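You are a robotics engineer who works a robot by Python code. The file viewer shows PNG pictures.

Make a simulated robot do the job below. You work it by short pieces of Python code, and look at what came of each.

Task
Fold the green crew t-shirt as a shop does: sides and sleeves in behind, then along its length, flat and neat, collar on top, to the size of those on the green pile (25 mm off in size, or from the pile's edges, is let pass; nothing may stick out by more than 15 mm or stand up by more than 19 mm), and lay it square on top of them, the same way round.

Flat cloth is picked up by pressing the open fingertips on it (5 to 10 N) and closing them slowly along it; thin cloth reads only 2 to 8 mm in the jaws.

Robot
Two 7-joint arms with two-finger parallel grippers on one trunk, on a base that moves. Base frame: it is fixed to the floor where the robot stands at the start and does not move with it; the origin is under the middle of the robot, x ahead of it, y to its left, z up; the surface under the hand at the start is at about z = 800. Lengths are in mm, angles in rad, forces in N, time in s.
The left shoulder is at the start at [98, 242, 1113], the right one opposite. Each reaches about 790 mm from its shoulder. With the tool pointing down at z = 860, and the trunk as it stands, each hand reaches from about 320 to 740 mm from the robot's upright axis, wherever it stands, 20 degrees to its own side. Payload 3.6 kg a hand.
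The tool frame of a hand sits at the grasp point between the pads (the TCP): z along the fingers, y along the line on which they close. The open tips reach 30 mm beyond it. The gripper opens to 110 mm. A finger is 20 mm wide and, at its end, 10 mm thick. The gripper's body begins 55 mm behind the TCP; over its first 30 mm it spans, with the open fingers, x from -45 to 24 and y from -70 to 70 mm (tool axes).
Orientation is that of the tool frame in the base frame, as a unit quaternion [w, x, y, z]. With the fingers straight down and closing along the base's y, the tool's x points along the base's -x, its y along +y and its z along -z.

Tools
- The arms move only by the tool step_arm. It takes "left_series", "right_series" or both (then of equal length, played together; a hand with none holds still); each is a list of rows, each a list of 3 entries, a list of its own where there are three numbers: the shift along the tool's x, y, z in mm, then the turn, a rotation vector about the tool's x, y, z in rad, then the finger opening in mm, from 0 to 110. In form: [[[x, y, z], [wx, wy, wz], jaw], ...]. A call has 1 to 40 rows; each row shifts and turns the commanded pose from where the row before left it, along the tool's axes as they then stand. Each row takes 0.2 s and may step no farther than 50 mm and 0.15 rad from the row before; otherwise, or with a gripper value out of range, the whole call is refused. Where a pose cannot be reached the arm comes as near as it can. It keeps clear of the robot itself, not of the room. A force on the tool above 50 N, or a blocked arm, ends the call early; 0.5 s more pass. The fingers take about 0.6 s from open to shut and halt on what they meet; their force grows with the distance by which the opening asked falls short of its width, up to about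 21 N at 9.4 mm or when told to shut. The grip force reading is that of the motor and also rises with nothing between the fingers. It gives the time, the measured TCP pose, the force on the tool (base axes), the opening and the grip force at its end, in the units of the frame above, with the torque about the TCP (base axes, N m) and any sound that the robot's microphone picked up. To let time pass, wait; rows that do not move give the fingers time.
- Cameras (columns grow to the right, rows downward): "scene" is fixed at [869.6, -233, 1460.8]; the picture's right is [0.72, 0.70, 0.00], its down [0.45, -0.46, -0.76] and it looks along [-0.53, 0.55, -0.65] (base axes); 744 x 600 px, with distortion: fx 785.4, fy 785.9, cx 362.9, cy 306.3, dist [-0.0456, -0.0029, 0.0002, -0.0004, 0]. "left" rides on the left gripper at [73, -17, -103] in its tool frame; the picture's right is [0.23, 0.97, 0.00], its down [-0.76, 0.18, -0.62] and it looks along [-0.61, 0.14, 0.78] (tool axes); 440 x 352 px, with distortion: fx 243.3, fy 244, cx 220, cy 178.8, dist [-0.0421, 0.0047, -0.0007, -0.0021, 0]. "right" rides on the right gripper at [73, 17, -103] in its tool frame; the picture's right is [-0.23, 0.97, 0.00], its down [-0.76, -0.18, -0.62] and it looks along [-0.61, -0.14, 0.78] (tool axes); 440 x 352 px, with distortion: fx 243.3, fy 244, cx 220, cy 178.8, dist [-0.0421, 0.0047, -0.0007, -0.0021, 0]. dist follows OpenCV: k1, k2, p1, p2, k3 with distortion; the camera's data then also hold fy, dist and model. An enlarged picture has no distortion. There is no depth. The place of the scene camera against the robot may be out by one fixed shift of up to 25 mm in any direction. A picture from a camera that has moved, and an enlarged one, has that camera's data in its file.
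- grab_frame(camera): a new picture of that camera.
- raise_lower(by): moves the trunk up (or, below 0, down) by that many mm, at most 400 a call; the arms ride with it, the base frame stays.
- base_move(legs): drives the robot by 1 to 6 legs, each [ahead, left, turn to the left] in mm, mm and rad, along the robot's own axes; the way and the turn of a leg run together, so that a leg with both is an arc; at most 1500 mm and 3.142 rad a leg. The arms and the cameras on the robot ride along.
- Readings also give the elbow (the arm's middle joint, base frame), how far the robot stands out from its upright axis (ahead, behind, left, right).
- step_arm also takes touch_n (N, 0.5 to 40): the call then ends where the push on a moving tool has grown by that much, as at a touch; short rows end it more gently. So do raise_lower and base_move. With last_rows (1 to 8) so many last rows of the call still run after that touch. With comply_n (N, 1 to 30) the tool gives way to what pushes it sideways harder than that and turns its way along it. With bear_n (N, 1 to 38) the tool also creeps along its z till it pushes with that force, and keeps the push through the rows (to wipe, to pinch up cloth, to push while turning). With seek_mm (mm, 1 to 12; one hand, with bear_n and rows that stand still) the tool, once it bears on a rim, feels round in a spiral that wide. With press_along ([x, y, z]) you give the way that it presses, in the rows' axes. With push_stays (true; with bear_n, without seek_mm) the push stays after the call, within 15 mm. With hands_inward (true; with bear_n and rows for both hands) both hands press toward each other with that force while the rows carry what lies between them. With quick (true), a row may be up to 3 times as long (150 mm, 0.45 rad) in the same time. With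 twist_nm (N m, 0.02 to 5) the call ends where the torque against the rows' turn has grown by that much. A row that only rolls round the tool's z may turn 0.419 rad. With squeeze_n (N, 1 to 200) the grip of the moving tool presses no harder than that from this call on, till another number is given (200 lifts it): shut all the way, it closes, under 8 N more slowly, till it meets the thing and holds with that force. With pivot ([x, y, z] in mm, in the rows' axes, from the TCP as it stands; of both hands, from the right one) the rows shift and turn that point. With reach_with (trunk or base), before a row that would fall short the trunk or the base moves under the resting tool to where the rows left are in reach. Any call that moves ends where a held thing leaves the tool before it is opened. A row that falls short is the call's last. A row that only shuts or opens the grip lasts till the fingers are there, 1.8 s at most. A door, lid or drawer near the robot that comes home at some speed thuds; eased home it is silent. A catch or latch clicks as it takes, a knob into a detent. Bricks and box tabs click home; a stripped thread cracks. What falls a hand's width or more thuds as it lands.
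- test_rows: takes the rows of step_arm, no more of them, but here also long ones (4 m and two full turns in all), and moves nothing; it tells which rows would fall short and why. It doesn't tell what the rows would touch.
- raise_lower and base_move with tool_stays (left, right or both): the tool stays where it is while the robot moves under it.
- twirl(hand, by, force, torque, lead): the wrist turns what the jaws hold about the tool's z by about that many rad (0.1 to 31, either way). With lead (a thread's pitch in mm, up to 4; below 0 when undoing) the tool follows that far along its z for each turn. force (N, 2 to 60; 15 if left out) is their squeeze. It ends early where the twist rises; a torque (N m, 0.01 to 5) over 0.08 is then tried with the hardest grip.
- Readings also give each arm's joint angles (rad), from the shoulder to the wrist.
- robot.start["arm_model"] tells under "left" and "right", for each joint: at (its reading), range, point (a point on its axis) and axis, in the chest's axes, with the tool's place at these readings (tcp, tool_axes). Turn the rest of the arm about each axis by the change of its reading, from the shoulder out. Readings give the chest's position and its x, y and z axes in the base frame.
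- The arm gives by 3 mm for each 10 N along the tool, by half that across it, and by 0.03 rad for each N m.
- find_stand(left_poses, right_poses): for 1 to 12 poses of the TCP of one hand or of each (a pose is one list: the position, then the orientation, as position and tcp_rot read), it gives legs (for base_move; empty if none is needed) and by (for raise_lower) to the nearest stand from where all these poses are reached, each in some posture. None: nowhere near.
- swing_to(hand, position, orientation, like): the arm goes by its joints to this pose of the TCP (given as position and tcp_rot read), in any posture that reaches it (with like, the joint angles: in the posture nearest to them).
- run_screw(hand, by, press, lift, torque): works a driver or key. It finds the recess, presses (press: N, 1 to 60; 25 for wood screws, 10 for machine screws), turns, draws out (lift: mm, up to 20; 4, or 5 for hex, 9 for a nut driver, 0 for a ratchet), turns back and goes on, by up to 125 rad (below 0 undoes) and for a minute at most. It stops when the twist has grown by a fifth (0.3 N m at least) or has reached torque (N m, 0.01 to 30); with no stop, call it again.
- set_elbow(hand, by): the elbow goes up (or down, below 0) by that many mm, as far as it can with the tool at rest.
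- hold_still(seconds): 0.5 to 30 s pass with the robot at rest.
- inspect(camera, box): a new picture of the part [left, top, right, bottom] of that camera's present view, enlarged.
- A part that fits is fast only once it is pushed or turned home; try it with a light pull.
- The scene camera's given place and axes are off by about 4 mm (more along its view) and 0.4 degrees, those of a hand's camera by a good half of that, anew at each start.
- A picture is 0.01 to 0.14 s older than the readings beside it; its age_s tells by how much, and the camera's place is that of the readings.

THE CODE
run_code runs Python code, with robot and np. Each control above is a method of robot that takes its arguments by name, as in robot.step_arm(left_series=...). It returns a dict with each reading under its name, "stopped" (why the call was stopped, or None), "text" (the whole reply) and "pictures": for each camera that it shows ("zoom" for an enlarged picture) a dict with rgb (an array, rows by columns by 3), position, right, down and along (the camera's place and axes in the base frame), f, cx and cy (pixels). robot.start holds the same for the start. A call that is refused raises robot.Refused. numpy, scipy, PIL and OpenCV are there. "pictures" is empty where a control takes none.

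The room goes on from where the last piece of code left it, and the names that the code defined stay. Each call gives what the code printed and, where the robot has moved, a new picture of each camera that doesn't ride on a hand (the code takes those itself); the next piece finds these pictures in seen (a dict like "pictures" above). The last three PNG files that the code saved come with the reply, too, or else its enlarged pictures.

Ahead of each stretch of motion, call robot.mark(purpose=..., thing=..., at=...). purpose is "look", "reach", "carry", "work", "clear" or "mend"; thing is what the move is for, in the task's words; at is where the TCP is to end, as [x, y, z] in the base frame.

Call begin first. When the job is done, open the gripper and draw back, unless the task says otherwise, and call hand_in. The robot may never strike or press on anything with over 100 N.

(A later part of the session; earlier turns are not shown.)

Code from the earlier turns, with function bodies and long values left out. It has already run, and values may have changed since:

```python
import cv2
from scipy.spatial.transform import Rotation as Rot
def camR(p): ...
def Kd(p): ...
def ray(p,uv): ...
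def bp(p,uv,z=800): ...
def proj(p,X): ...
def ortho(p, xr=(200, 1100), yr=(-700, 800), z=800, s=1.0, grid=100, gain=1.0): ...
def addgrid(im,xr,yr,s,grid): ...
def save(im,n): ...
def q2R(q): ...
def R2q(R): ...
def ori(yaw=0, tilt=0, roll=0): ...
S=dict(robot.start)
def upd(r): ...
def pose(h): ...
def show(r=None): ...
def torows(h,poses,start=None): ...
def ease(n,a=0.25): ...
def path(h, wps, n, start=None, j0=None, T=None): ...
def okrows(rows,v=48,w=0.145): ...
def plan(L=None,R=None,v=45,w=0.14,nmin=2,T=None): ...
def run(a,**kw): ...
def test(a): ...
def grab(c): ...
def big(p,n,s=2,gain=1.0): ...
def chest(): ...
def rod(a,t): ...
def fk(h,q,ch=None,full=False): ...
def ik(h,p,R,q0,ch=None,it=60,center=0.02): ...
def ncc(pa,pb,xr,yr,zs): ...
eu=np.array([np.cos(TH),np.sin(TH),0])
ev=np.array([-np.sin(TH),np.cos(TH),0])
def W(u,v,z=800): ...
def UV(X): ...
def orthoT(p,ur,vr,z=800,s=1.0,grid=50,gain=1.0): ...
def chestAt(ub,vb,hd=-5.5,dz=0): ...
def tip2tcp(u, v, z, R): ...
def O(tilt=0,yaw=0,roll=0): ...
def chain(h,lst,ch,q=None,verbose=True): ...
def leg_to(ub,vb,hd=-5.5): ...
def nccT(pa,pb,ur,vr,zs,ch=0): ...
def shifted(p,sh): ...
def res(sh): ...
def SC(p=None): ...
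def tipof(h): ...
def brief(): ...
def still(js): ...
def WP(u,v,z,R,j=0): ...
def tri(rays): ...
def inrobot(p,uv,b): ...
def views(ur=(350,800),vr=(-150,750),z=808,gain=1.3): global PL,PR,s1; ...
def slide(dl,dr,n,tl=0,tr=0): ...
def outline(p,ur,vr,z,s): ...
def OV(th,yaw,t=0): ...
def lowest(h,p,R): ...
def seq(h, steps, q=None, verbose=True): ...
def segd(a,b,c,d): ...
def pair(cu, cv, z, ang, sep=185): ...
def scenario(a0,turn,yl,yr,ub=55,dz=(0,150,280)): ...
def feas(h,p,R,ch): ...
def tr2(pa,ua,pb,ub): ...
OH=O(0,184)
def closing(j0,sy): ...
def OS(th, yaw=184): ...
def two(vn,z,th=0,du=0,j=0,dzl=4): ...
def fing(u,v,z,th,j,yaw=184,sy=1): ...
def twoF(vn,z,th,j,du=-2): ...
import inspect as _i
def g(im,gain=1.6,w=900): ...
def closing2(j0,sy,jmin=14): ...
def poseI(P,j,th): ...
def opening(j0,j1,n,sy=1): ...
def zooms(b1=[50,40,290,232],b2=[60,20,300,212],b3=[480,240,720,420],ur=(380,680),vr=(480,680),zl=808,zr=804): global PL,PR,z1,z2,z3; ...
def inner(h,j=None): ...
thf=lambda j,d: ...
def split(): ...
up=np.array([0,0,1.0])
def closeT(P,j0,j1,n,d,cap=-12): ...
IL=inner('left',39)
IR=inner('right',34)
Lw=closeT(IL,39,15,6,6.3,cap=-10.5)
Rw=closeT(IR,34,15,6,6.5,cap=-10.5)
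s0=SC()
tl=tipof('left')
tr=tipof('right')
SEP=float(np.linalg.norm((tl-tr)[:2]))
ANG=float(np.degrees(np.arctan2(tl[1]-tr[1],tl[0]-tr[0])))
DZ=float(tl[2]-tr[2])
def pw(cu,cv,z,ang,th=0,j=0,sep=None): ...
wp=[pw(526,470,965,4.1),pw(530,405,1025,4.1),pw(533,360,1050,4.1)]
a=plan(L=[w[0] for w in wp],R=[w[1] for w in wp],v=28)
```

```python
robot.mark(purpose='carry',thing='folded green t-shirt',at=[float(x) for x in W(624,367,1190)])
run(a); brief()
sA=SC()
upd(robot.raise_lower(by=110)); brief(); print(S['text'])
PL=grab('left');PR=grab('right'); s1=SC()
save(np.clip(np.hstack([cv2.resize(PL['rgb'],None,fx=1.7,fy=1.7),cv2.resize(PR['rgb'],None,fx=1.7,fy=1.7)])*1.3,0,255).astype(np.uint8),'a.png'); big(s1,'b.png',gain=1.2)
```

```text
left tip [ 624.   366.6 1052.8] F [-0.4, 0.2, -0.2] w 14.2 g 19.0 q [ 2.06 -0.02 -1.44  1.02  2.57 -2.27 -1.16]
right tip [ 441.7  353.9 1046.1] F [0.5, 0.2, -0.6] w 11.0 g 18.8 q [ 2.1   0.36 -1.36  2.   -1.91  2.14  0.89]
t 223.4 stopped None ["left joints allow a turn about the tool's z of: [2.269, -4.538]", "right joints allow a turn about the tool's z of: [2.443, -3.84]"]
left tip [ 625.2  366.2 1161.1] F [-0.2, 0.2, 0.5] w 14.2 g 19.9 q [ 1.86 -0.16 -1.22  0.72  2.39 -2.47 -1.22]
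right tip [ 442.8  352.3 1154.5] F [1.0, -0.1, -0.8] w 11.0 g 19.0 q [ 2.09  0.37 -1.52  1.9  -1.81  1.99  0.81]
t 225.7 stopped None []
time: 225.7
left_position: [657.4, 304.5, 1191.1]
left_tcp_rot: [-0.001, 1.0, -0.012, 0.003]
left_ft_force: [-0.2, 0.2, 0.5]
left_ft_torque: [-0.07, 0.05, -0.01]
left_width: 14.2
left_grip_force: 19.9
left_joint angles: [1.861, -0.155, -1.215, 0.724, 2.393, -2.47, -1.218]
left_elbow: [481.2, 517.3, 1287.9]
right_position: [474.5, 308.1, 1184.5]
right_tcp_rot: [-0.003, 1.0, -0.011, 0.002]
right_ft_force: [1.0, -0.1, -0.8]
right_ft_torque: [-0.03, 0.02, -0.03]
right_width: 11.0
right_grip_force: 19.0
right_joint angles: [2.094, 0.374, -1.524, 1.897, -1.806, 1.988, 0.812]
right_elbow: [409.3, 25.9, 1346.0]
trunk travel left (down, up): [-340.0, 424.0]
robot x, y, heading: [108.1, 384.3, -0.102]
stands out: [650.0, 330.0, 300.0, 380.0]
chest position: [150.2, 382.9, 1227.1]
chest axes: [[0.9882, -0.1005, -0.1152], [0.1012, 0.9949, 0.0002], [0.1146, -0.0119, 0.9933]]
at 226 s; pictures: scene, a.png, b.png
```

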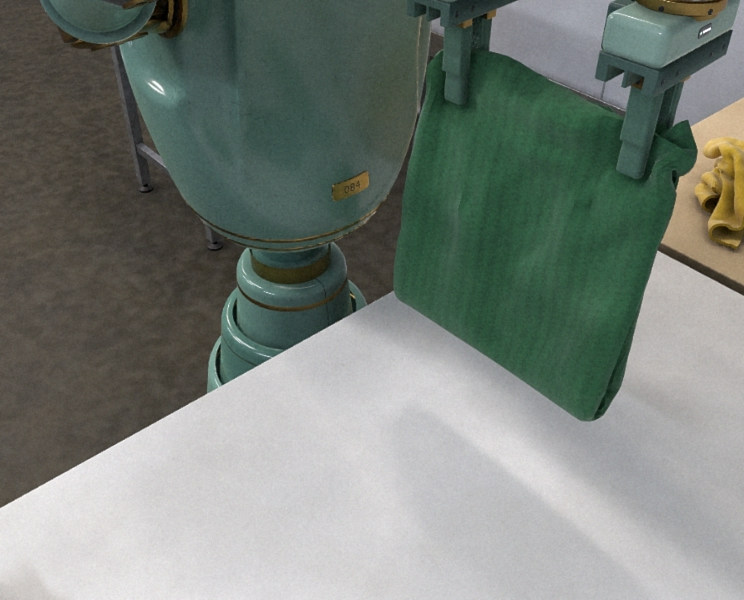

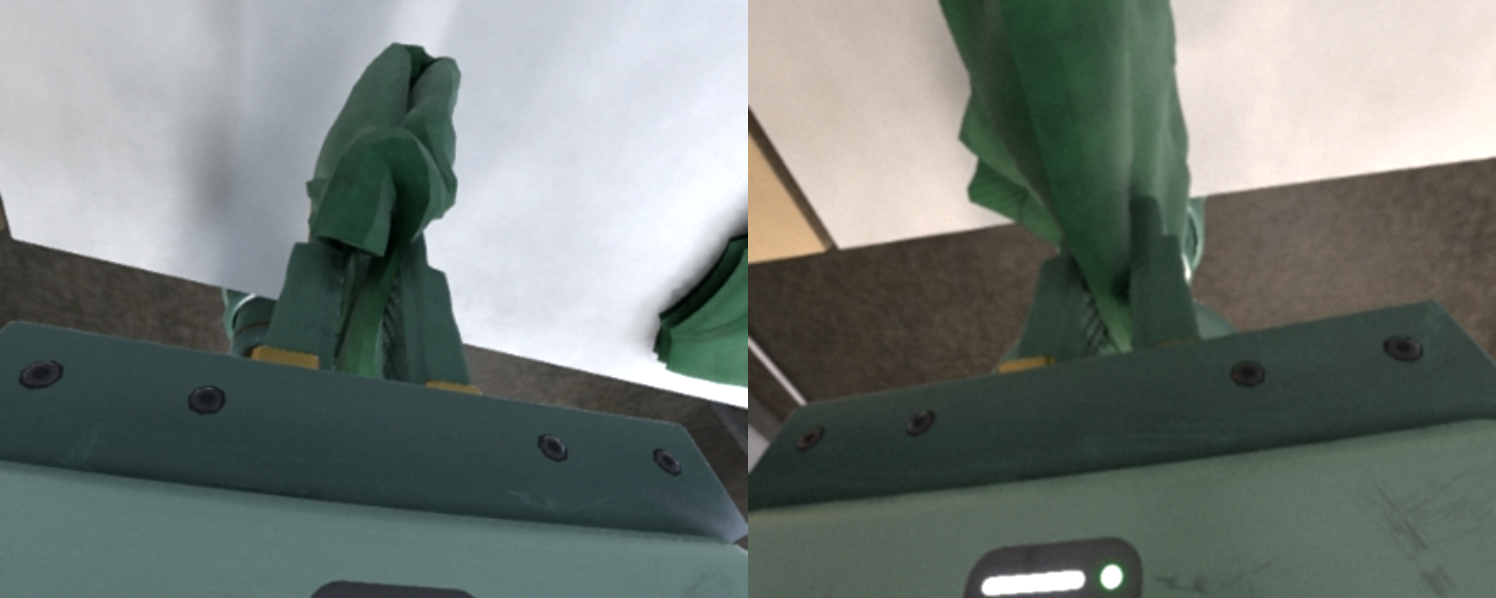

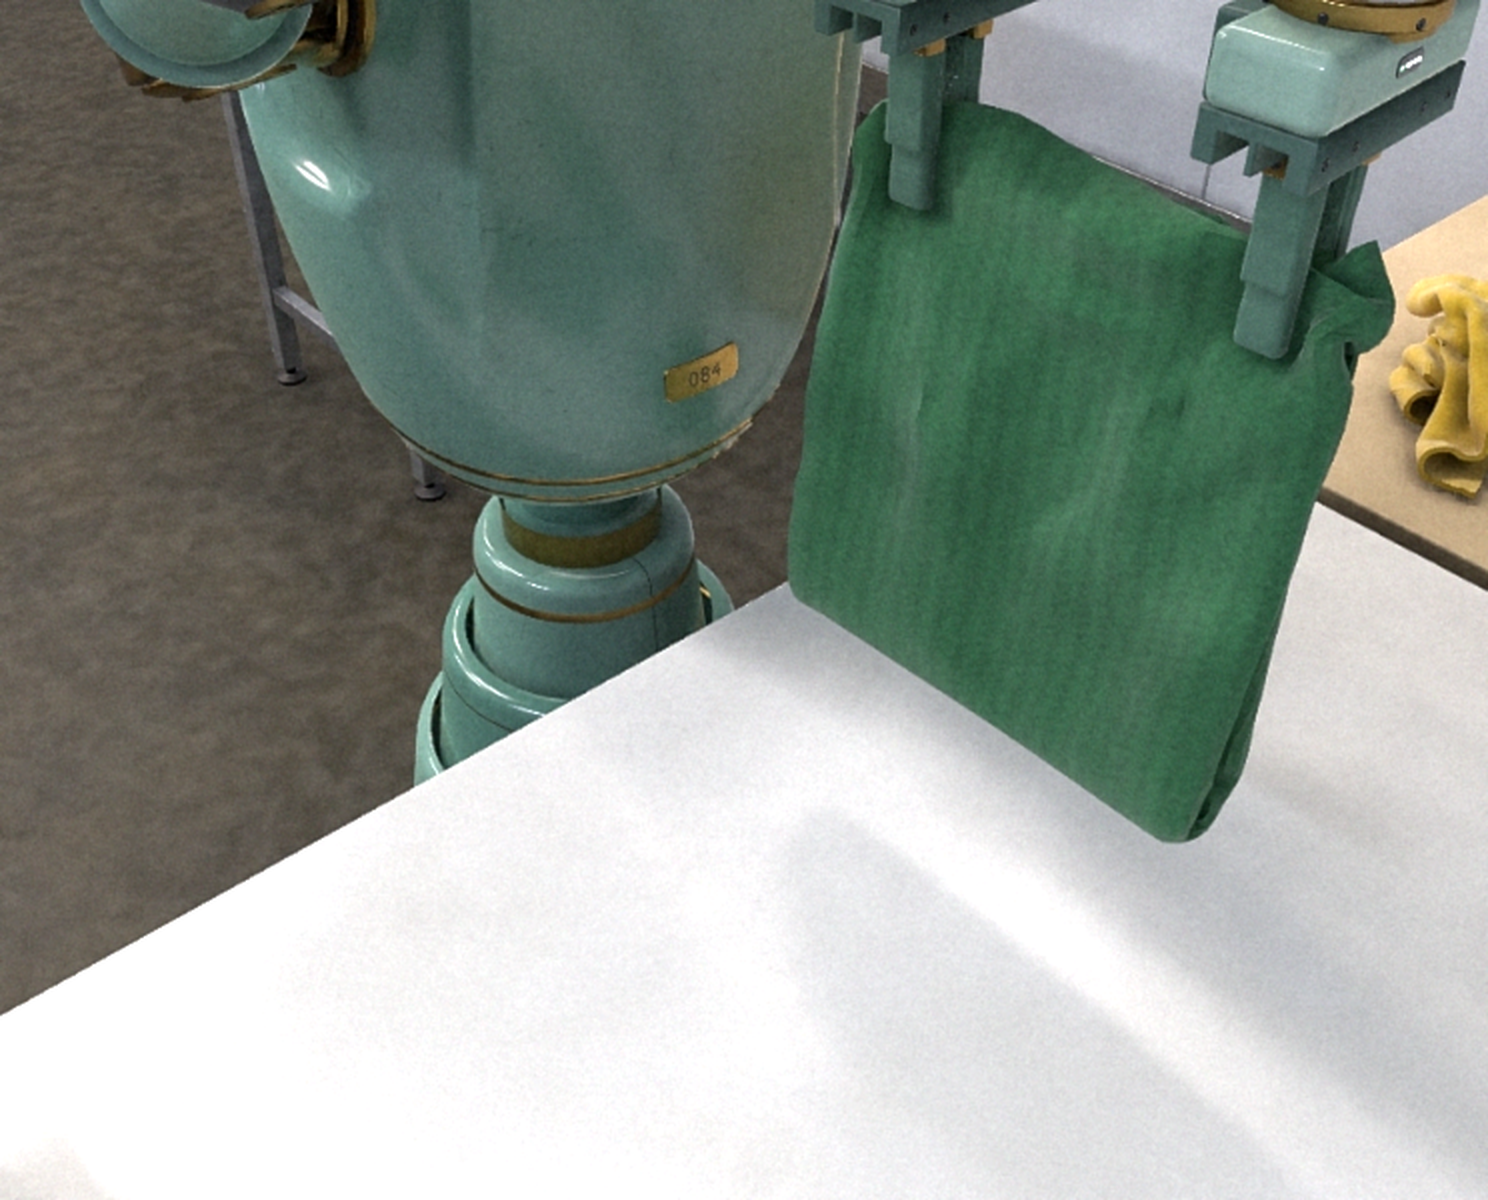

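```python
tl=tipof('left'); tr=tipof('right')
def onplane(p,px,P0,n):
    o=np.array(p['position'],float); d=ray(p,[px])[0]; return o+d*((P0-o)@n)/(d@n)
P0=W(*tl); dirn=W(*tl)-W(*tr); dirn[2]=0; dirn/=np.linalg.norm(dirn); nn=np.cross(up,dirn)
for nm,px in [('far bottom',(1183,840)),('near bottom',(797,600)),('mid bottom',(990,722)),('near edge mid',(805,420)),('far edge mid',(1300,560))]:
    print(nm,UV(onplane(s1,(px[0]/2,px[1]/2),P0-nn*8,nn)))
print(tr2(PL,(420/1.7,48/1.7),s1,(1195/2,835/2)))
vb=UV(np.r_[S['robot x, y, heading'][:2],0]); print(vb)
def yawrows(n,c0,c1,a0,a1):
    L=[];R=[]
    for s in ease(n):
        c=np.array(c0)+(np.array(c1)-np.array(c0))*s
        l,r=pw(c[0],c[1],c[2],a0+(a1-a0)*s); L.append(l); R.append(r)
    return dict(left_series=torows('left',L),right_series=torows('right',R))
c0=(tl+tr)/2; a0=float(np.degrees(np.arctan2(tl[1]-tr[1],tl[0]-tr[0]))); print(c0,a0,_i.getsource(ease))
for c1 in [(501,vb[1]-100,1140),(501,vb[1]-50,1140),(501,vb[1],1140)]:
    a=yawrows(30,c0,c1,a0,180); print(c1,okrows(a['left_series'],50,0.15)); test(a)
```

```text
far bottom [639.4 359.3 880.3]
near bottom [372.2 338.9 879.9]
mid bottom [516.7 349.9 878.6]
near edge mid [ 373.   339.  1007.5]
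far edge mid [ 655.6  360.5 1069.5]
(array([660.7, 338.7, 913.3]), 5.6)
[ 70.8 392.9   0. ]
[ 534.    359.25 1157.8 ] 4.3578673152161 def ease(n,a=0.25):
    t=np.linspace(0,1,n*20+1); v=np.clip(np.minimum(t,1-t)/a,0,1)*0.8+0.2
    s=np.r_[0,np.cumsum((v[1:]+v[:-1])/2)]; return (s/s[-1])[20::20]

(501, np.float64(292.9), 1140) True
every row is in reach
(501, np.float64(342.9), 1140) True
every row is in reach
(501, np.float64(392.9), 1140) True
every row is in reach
at 226 s; pictures: scene
```

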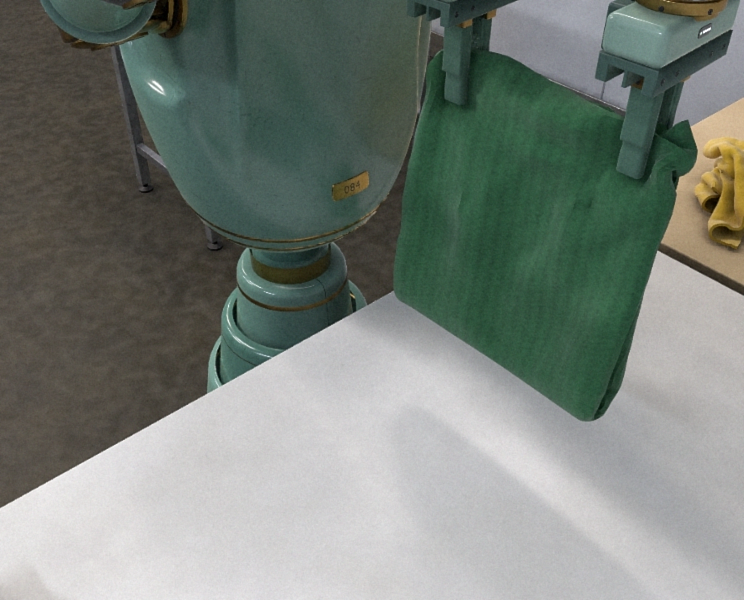

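```python
c1=(501,vb[1]-90,1145)
a=yawrows(32,c0,c1,a0,180)
robot.mark(purpose='carry',thing='folded green t-shirt',at=[float(x) for x in W(409,c1[1],1178)])
run(a); brief(); print(S['text'])
PL=grab('left');PR=grab('right'); s1=SC()
save(np.clip(np.hstack([cv2.resize(PL['rgb'],None,fx=1.7,fy=1.7),cv2.resize(PR['rgb'],None,fx=1.7,fy=1.7)])*1.3,0,255).astype(np.uint8),'a.png'); big(s1,'b.png',gain=1.3)
```

```text
left tip [ 407.5  304.8 1150.4] F [1.3, -0.1, -0.2] w 13.2 g 17.8 q [ 2.39 -0.06 -1.78  1.62  2.76 -1.59  1.99]
right tip [ 591.1  304.  1143.8] F [-1.1, 0.0, -0.7] w 10.1 g 16.7 q [ 2.16  0.31 -1.86  1.35 -1.7   1.88 -2.78]
t 233.8 stopped None ["left joints allow a turn about the tool's z of: [5.934, -1.047]", "right joints allow a turn about the tool's z of: [6.283, -0.175]"]
time: 233.8
left_position: [434.9, 264.3, 1180.4]
left_tcp_rot: [-0.002, 0.05, 0.999, 0.0]
left_ft_force: [1.3, -0.1, -0.2]
left_ft_torque: [-0.02, 0.04, -0.13]
left_width: 13.2
left_grip_force: 17.8
left_joint angles: [2.389, -0.063, -1.784, 1.623, 2.756, -1.59, 1.993]
left_elbow: [427.1, 550.0, 1419.9]
right_position: [617.5, 246.0, 1173.8]
right_tcp_rot: [-0.001, 0.048, 0.999, 0.0]
right_ft_force: [-1.1, 0.0, -0.7]
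right_ft_torque: [0.01, -0.01, -0.11]
right_width: 10.1
right_grip_force: 16.7
right_joint angles: [2.161, 0.314, -1.857, 1.353, -1.705, 1.885, -2.782]
right_elbow: [410.9, 43.1, 1357.0]
left joints allow a turn about the tool's z of: [5.934, -1.047]
right joints allow a turn about the tool's z of: [6.283, -0.175]
trunk travel left (down, up): [-340.0, 424.0]
robot x, y, heading: [108.0, 384.3, -0.102]
stands out: [570.0, 330.0, 300.0, 390.0]
chest position: [149.2, 383.1, 1226.3]
chest axes: [[0.9883, -0.1005, -0.1148], [0.1012, 0.9949, 0.0001], [0.1142, -0.0117, 0.9934]]
at 234 s; pictures: scene, a.png, b.png
```

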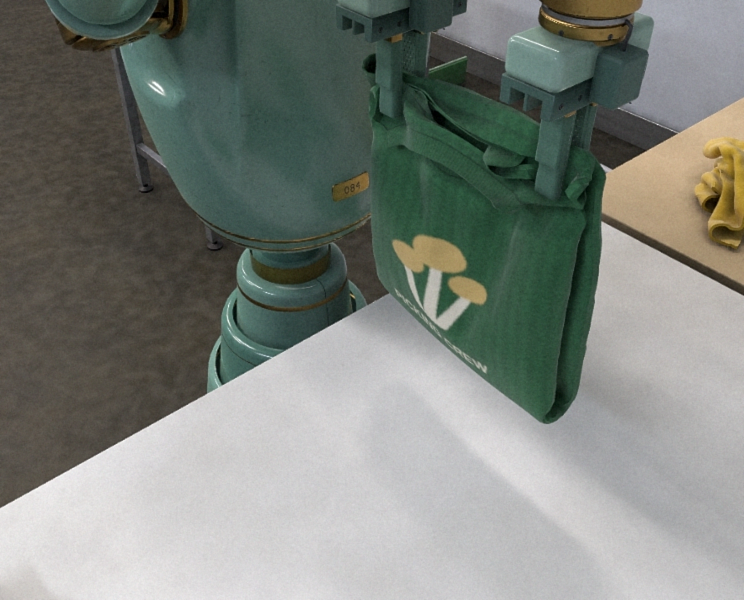

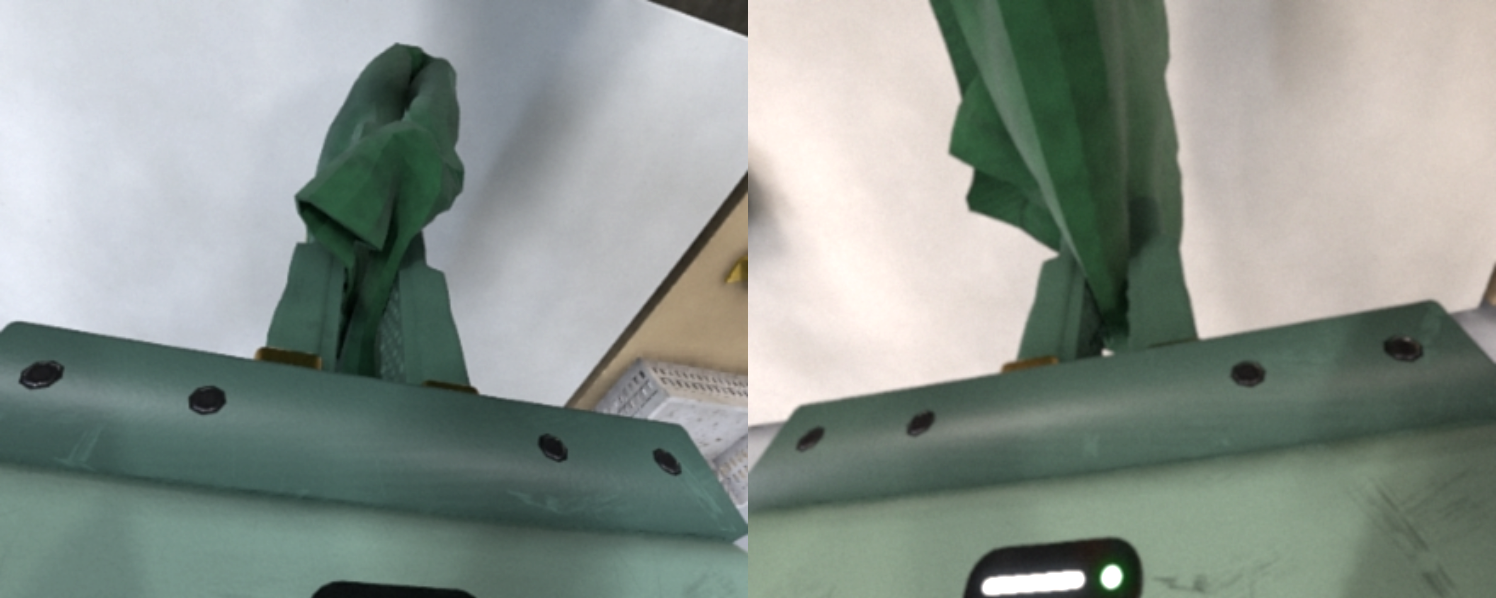

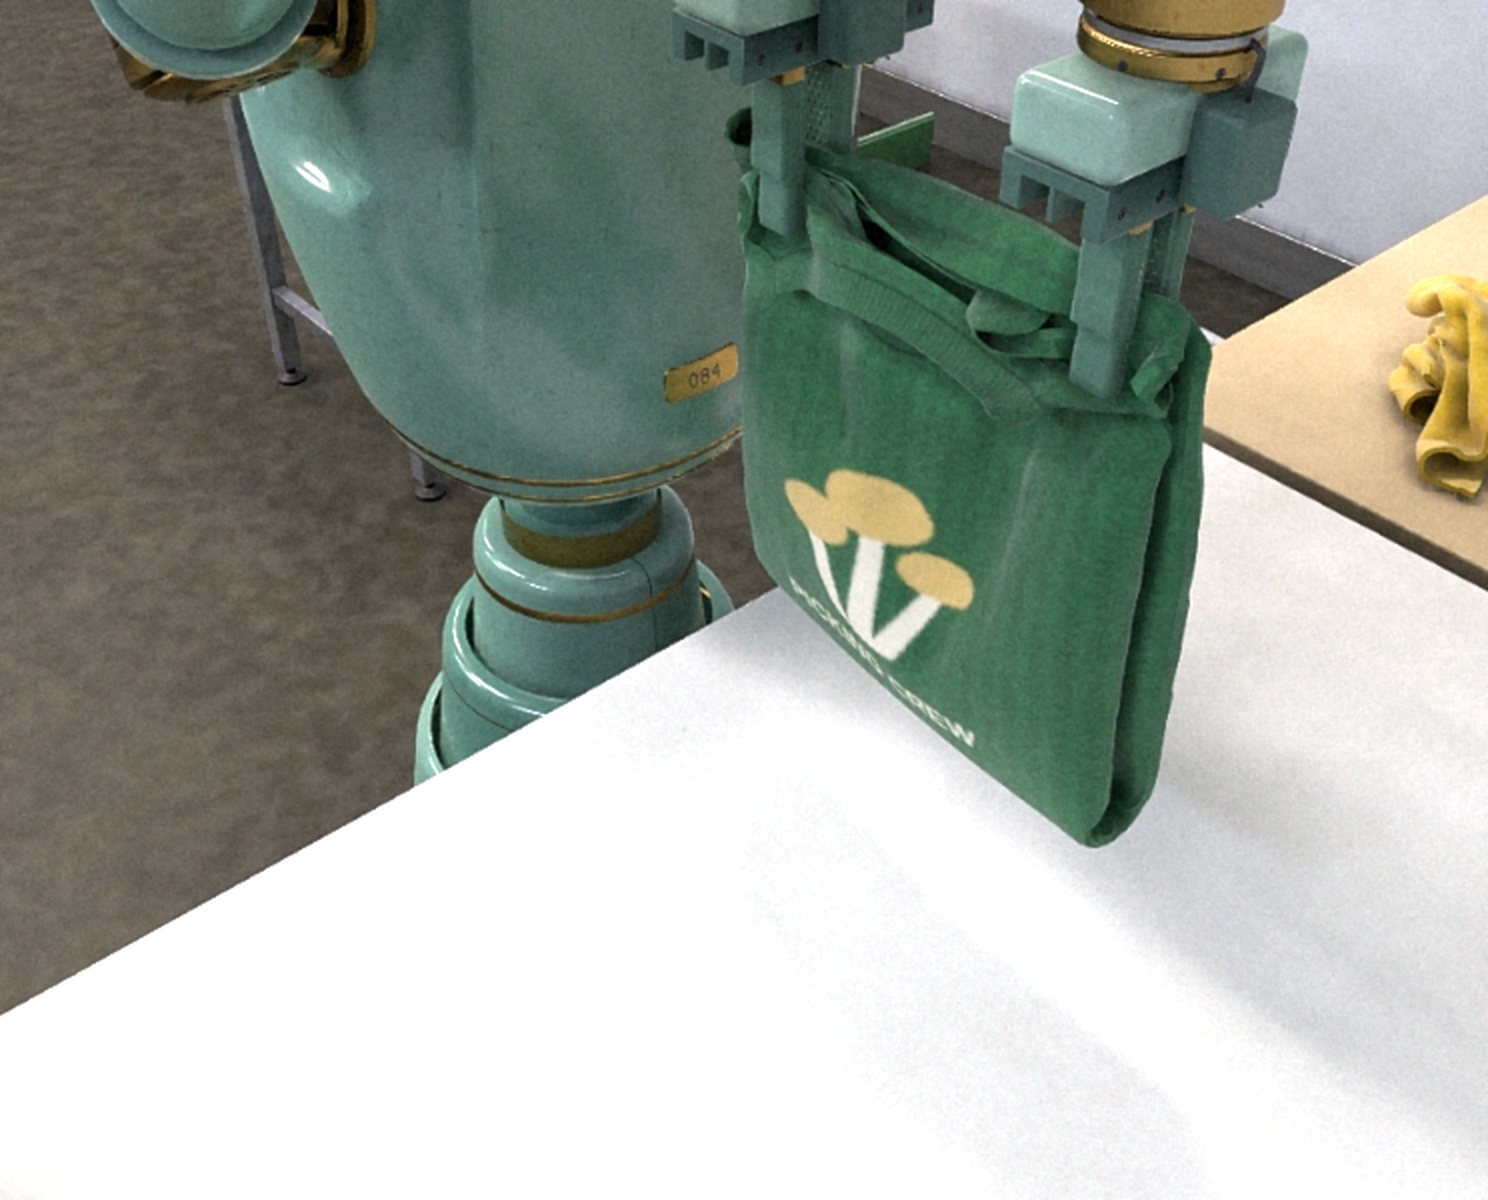

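```python
z1=robot.inspect(camera='left',box=[130,10,330,226])['pictures']['zoom']
z2=robot.inspect(camera='right',box=[90,0,330,226])['pictures']['zoom']
z3=robot.inspect(camera='scene',box=[340,20,640,260])['pictures']['zoom']
z4=robot.inspect(camera='scene',box=[340,210,640,450])['pictures']['zoom']
save(np.hstack([g(z1['rgb']),g(z2['rgb'],1.7)]),'a.png'); save(g(z3['rgb'],1.6,1400),'b.png'); save(g(z4['rgb'],1.4,1400),'c.png')
for h in ['left','right']:
    p,R=pose(h); j=S[h+'_width']
    print(h,[proj(s1,[p+R.apply([x,-j/2-10,30])])[0]*2 for x in (10,-10)])
```

```text
left [array([769.5968898 , 220.30870799]), array([798.79858564, 235.71483581])]
right [array([1079.25729789,  395.77686662]), array([1119.23610415,  417.10607017])]
at 234 s; pictures: a.png, b.png, c.png
```

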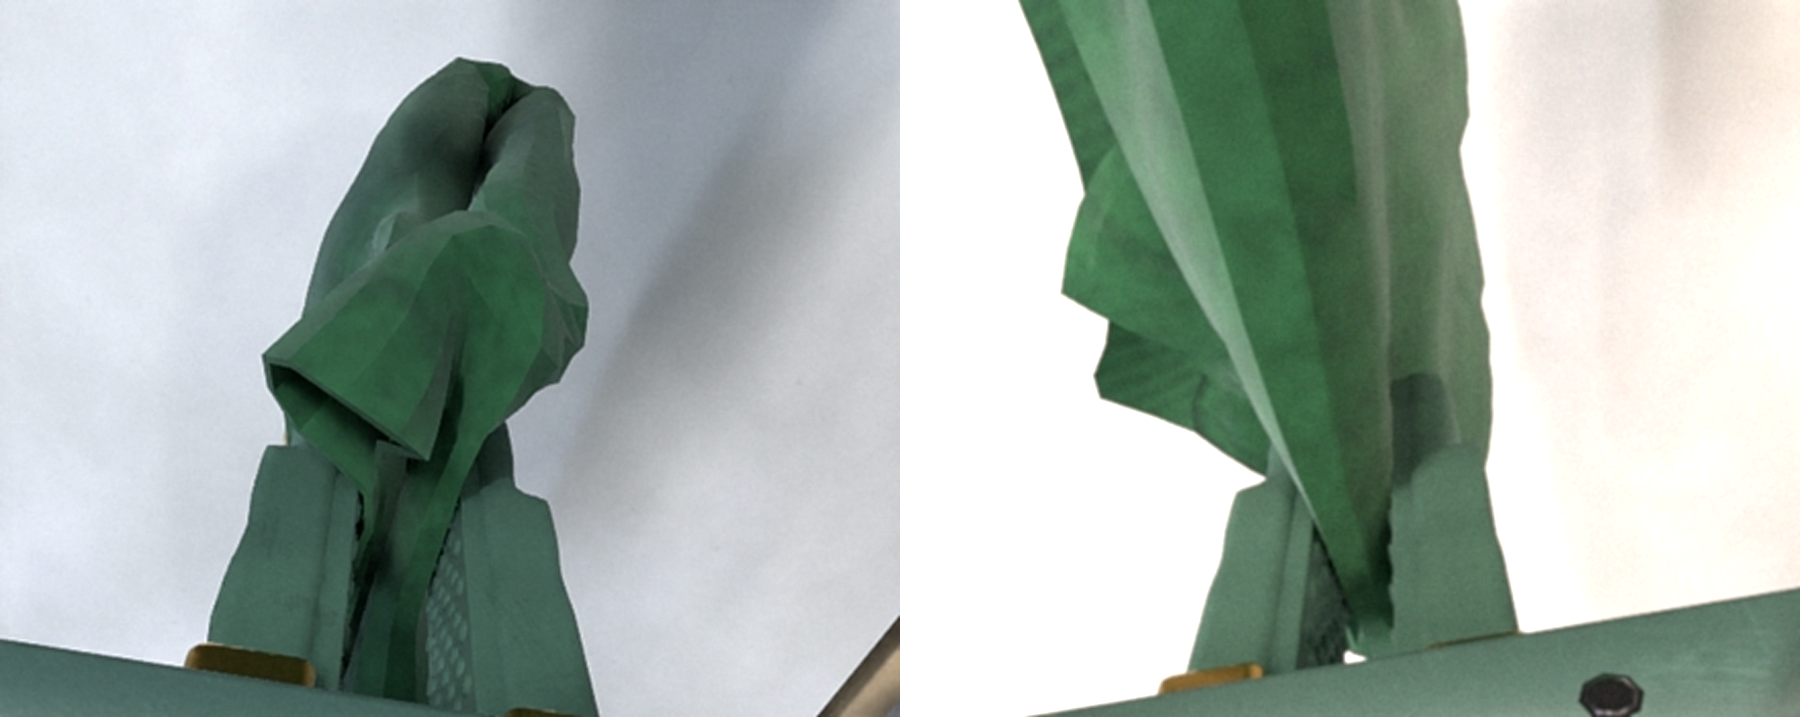

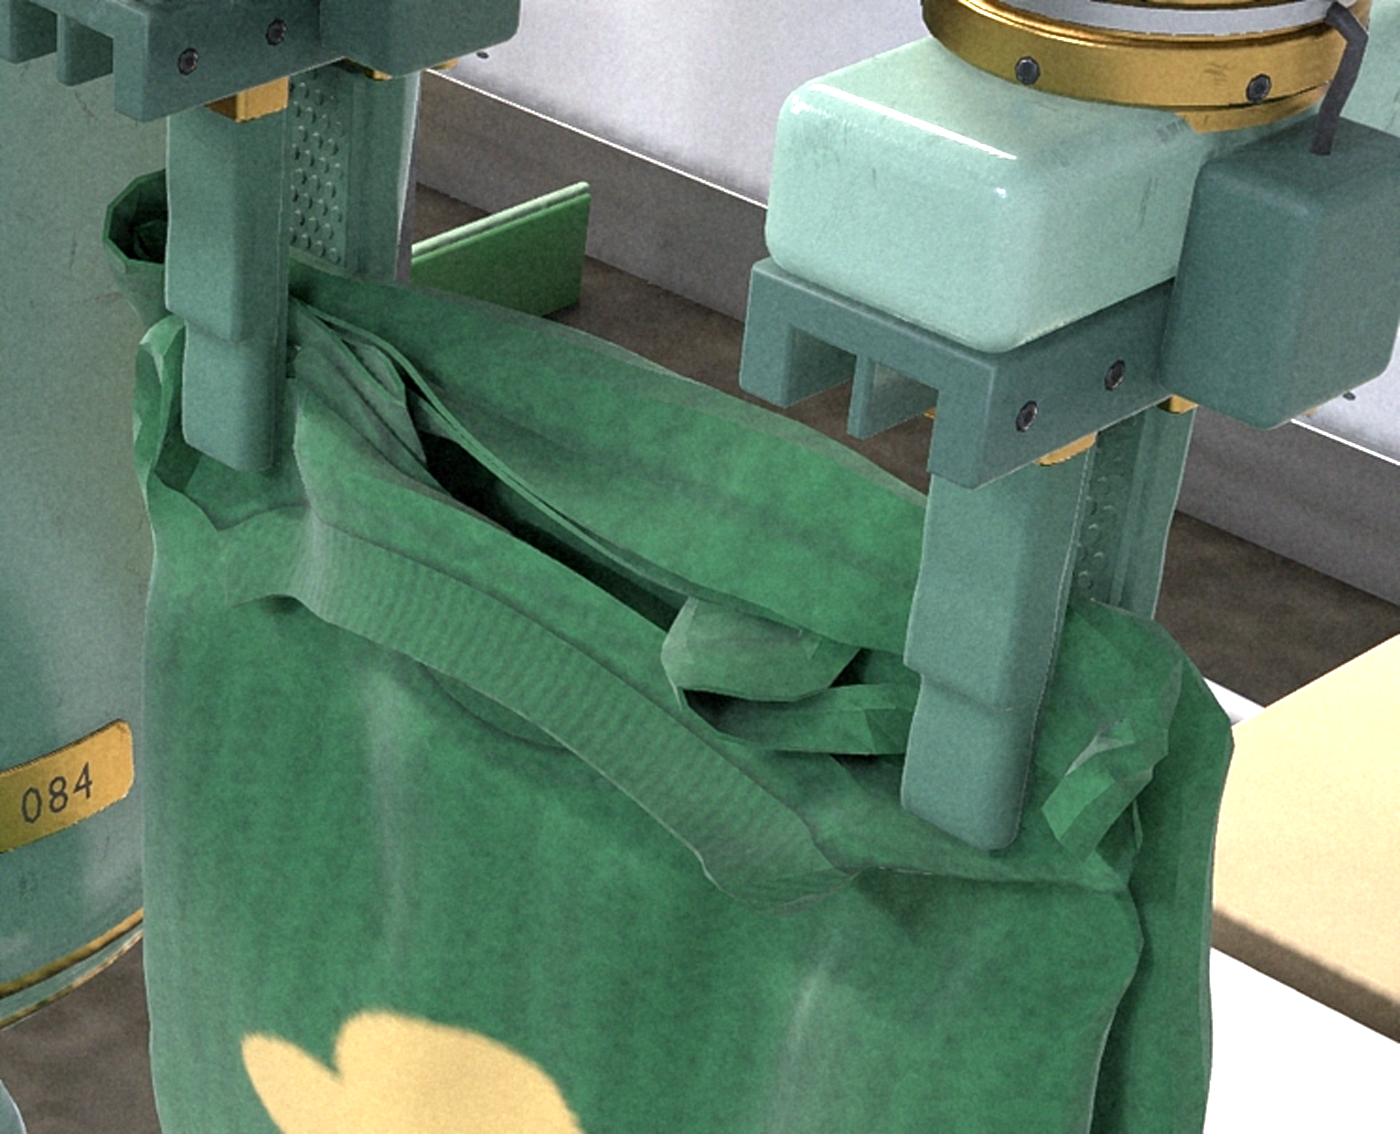

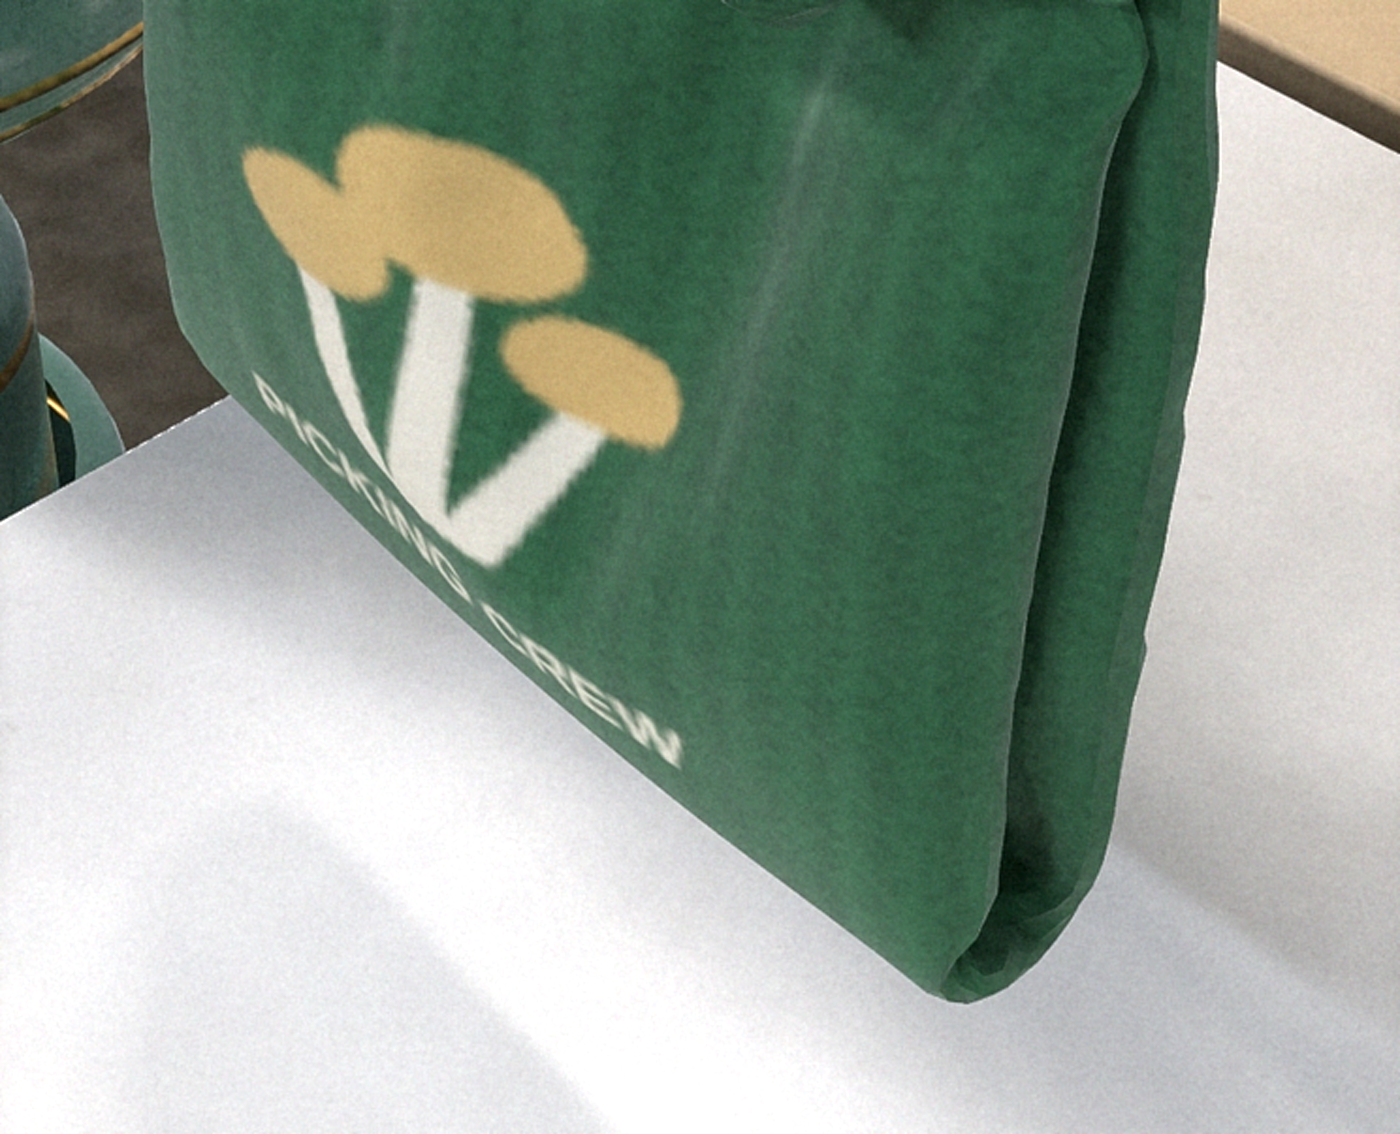

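```python
print(UV(bp(PL,[(405/1.7,45/1.7),(455/1.7,62/1.7)],915)[0]),UV(bp(PL,[(455/1.7,62/1.7)],925)[0]))
def fing0(u,v,z,th,j):
    # trailing (-v) fingertip at (u,v,z); hand with yaw 0 leaned so that the fingers point toward +v
    R=Rot.from_rotvec(np.radians(th)*eu)*O(0,0); return (W(u,v,z)-R.apply([0,-(j/2+5),30]),R,j)
for vbt in (-385,-360,-400):
    off=vb[1]-vbt
    wp=[pw(501,v+off,z,180) for v,z in [(-540,1090),(-480,1070),(-400,1020),(-330,950),(-280,885)]]
    L=[w[0] for w in wp]+[fing0(409,v+off,880,th,70) for v,th in [(-300,0),(-250,10),(-200,22),(-150,32)]]
    R=[w[1] for w in wp]+[fing0(593,v+off,875,th,70) for v,th in [(-300,0),(-250,10),(-200,22),(-150,32)]]
    print(vbt); test(dict(left_series=torows('left',L),right_series=torows('right',R)))
```

```text
[366.1 320.6 915. ] [367.3 359.9 925. ]
-385
right hand would fall short: row 6, 7, 8, 9 (row 6: joint 2 at its end (1 is at the shoulder); short by 10.0 mm and 0.0 rad; no clear posture reaches the last pose from here; it does with the base 100.0 mm ahead and 0.0 to the left; with reach_with the robot looks for a place from which the rows are in reach)
-360
right hand would fall short: row 9 (row 9: joint 2 at its end (1 is at the shoulder); short by 33.0 mm and 0.122 rad; no clear posture reaches the last pose from here; it does with the base 100.0 mm ahead and 0.0 to the left; it does with the tool turned by [0.332, -0.349, -0.192] rad about the base axes; with reach_with the robot looks for a place from which the rows are in reach)
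-400
right hand would fall short: row 6, 7, 8, 9 (row 6: joint 2 at its end (1 is at the shoulder); short by 22.0 mm and 0.0 rad; no clear posture reaches the last pose from here; it does with the base 71.0 mm ahead and 71.0 to the left; with reach_with the robot looks for a place from which the rows are in reach)
at 234 s; pictures: scene
```

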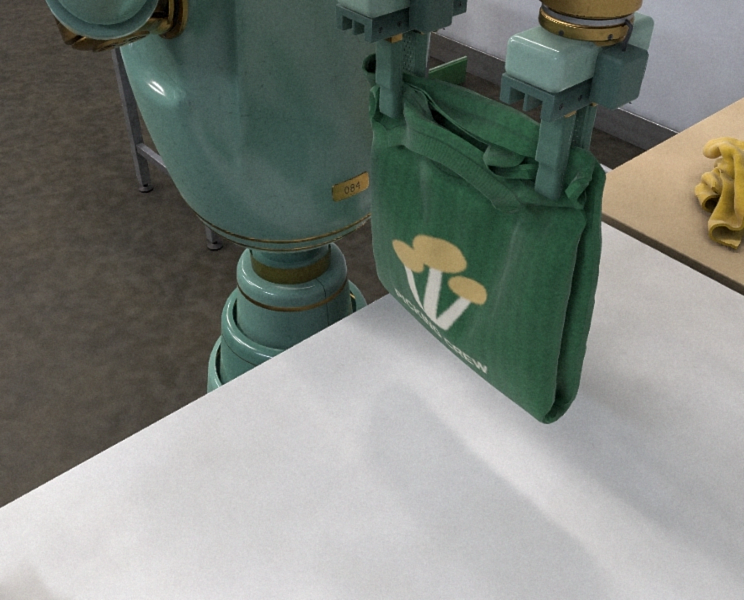

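```python
for vbt in (-360,-345,-330):
  for th0 in (0,-15):
    off=vb[1]-vbt
    wp=[pw(501,v+off,z,180,th) for v,z,th in [(-565,1090,th0),(-480,1070,th0),(-400,1020,th0*0.7),(-330,950,th0*0.3),(-280,885,0)]]
    L=[w[0] for w in wp]+[fing0(409,v+off,880,th,70) for v,th in [(-300,0),(-250,12),(-200,25),(-150,37)]]
    R=[w[1] for w in wp]+[fing0(593,v+off,875,th,70) for v,th in [(-300,0),(-250,12),(-200,25),(-150,37)]]
    print(vbt,th0); test(dict(left_series=torows('left',L),right_series=torows('right',R)))
```

```text
-360 0
left hand would fall short: row 1 (row 1: joint 2 at its end (1 is at the shoulder); short by 8.0 mm and 0.0 rad; another posture of the arm reaches the last pose; with reach_with the robot looks for a place from which the rows are in reach)
-360 -15
every row is in reach
-345 0
left hand would fall short: row 1 (row 1: joint 2 at its end (1 is at the shoulder); short by 25.0 mm and 0.0 rad; another posture of the arm reaches the last pose; with reach_with the robot looks for a place from which the rows are in reach)
-345 -15
every row is in reach
-330 0
left hand would fall short: row 1 (row 1: joint 2 at its end (1 is at the shoulder); short by 40.0 mm and 0.0 rad; another posture of the arm reaches the last pose; with reach_with the robot looks for a place from which the rows are in reach)
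-330 -15
every row is in reach
at 234 s; pictures: scene
```

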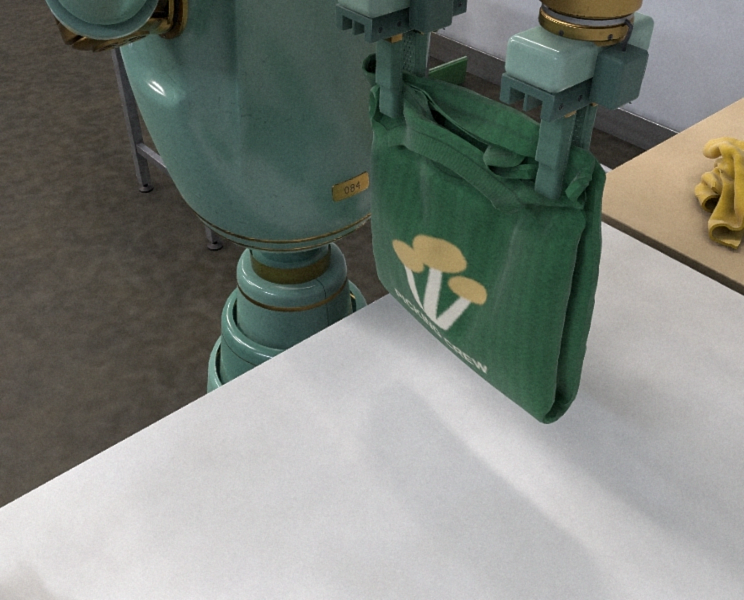

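```python
lg=leg_to(72,-340,-5.6); print(lg)
robot.mark(purpose='carry',thing='folded green t-shirt to the green pile',at=[float(x) for x in W(409,-428,1180)])
upd(robot.base_move(legs=[lg])); brief(); print(UV(np.r_[S['robot x, y, heading'][:2],0]),np.degrees(S['robot x, y, heading'][2]))
def hv(ur=(300,720),vr=(-620,-100),z=848,s=1.6):
    global PL,PR
    PL=grab('left');PR=grab('right')
    save(np.clip(np.hstack([cv2.resize(PL['rgb'],None,fx=2,fy=2,interpolation=cv2.INTER_CUBIC),cv2.resize(PR['rgb'],None,fx=2,fy=2,interpolation=cv2.INTER_CUBIC)])*1.35,0,255).astype(np.uint8),'a.png')
    save(np.hstack([orthoT(PL,ur,vr,z,s,50,1.35),orthoT(PR,ur,vr,z,s,50,1.35)]),'b.png')
hv()
```

```text
[4.171451098086231, -732.8719913284533, 0.004261561888317542]
left tip [ 416.1 -424.8 1150.5] F [1.2, -0.2, 0.0] w 13.2 g 17.8 q [ 2.39 -0.06 -1.78  1.62  2.76 -1.59  1.99]
right tip [ 600.1 -421.6 1143.6] F [-1.1, 0.0, -0.5] w 10.1 g 17.3 q [ 2.16  0.32 -1.86  1.35 -1.7   1.88 -2.78]
t 238.7 stopped None []
[  78.2 -339.8    0. ] -4.870141258611998
at 239 s; pictures: scene, a.png, b.png
```

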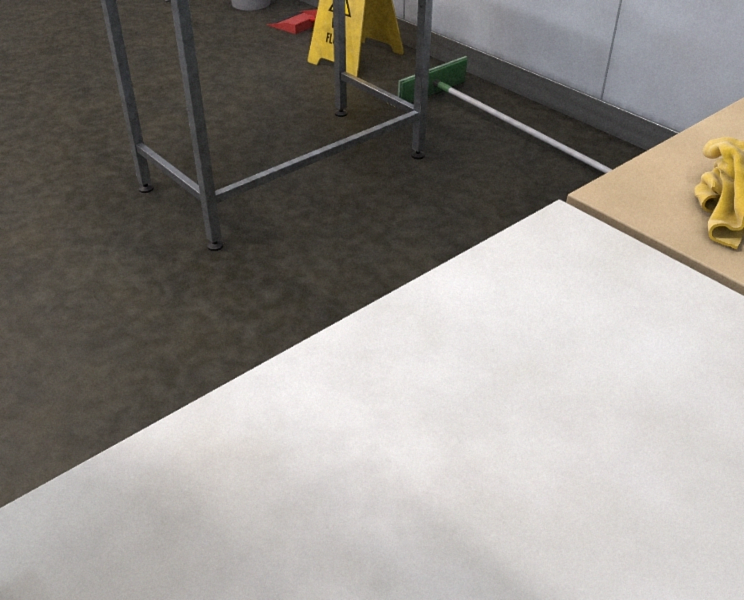

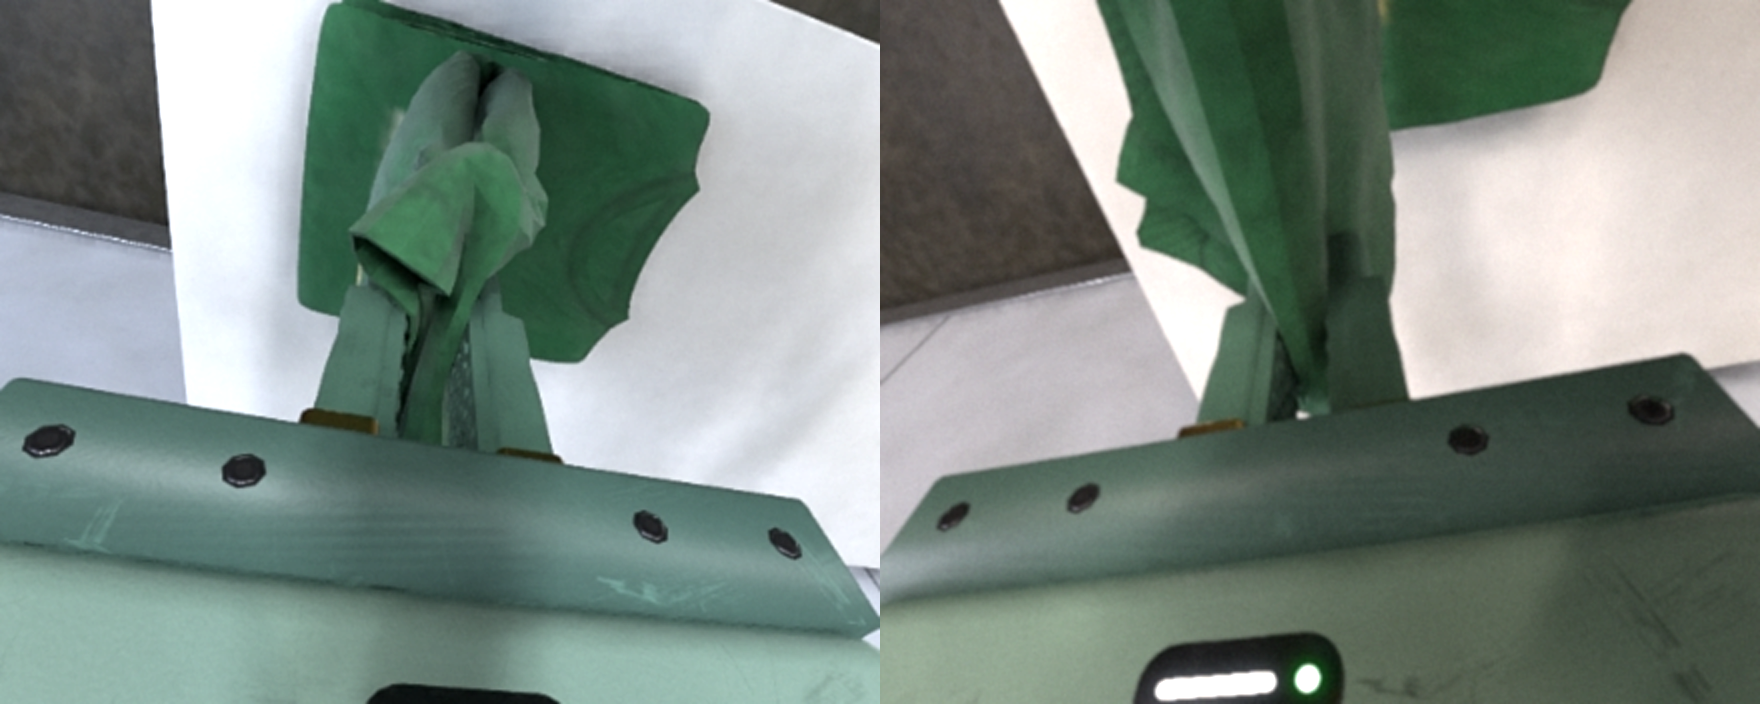

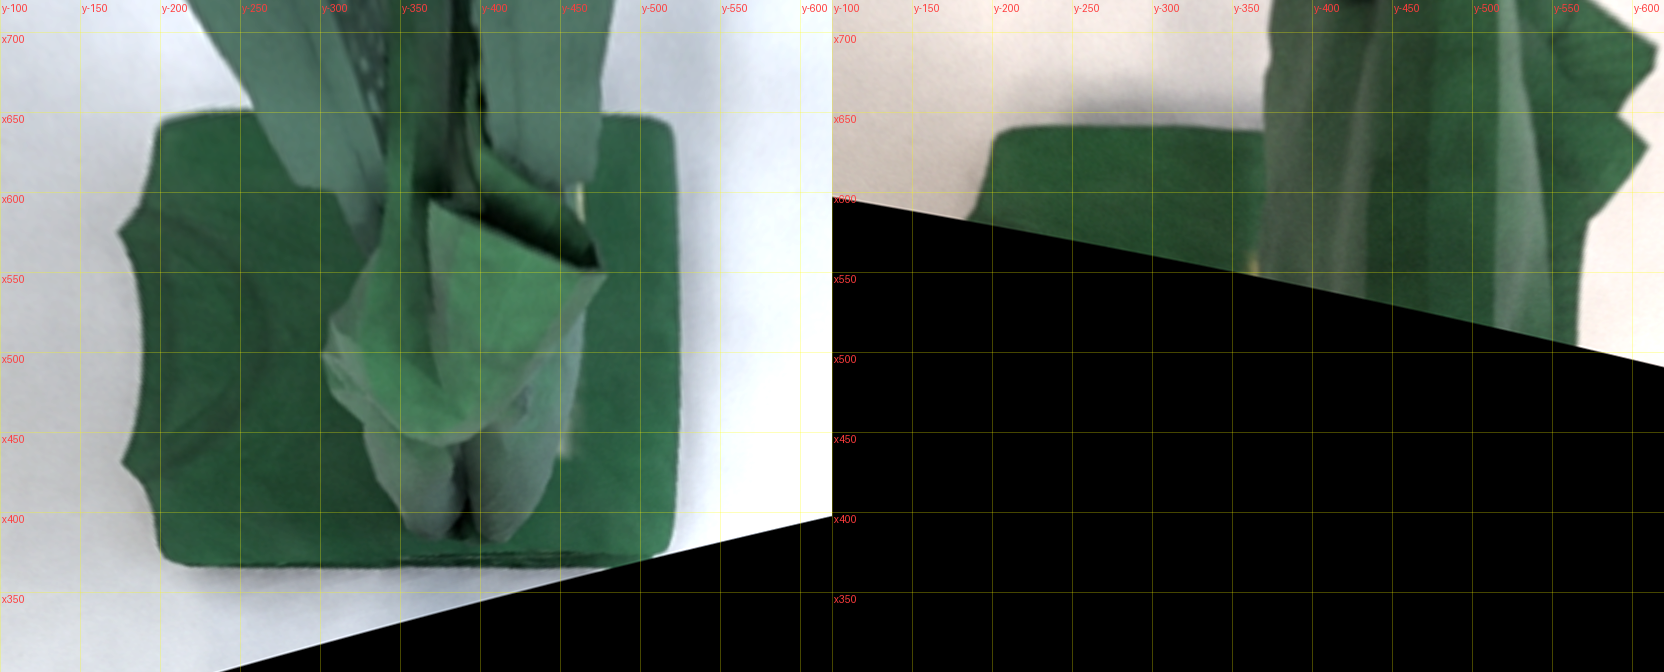

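```python
PLa,PRa=PL,PR
Zp=robot.inspect(camera='left',box=[130,0,370,192])['pictures']['zoom']
wp=[pw(506,-500,1140,180.3,-8),pw(505,-555,1118,180,-15)]
a=plan(L=[w[0] for w in wp],R=[w[1] for w in wp],v=18); print(len(a['left_series']))
r=test(a)
robot.mark(purpose='carry',thing='folded green t-shirt onto the green pile',at=[float(x) for x in wp[-1][0][0]])
run(a); brief()
hv(vr=(-680,-160))
```

```text
10
every row is in reach
left tip [ 413.5 -553.9 1120.7] F [2.0, 0.2, -0.2] w 13.2 g 17.4 q [ 2.14 -0.29 -1.64  1.38  2.44 -1.43  2.02]
right tip [ 597.1 -553.8 1115.6] F [-1.4, 0.4, -0.2] w 10.1 g 17.0 q [ 2.25  0.49 -2.09  1.53 -1.86  1.94 -2.88]
t 243.7 stopped None ["left joints allow a turn about the tool's z of: [5.411, -1.222]", "right joints allow a turn about the tool's z of: [6.283, 0.0]"]
at 244 s; pictures: scene, a.png, b.png
```

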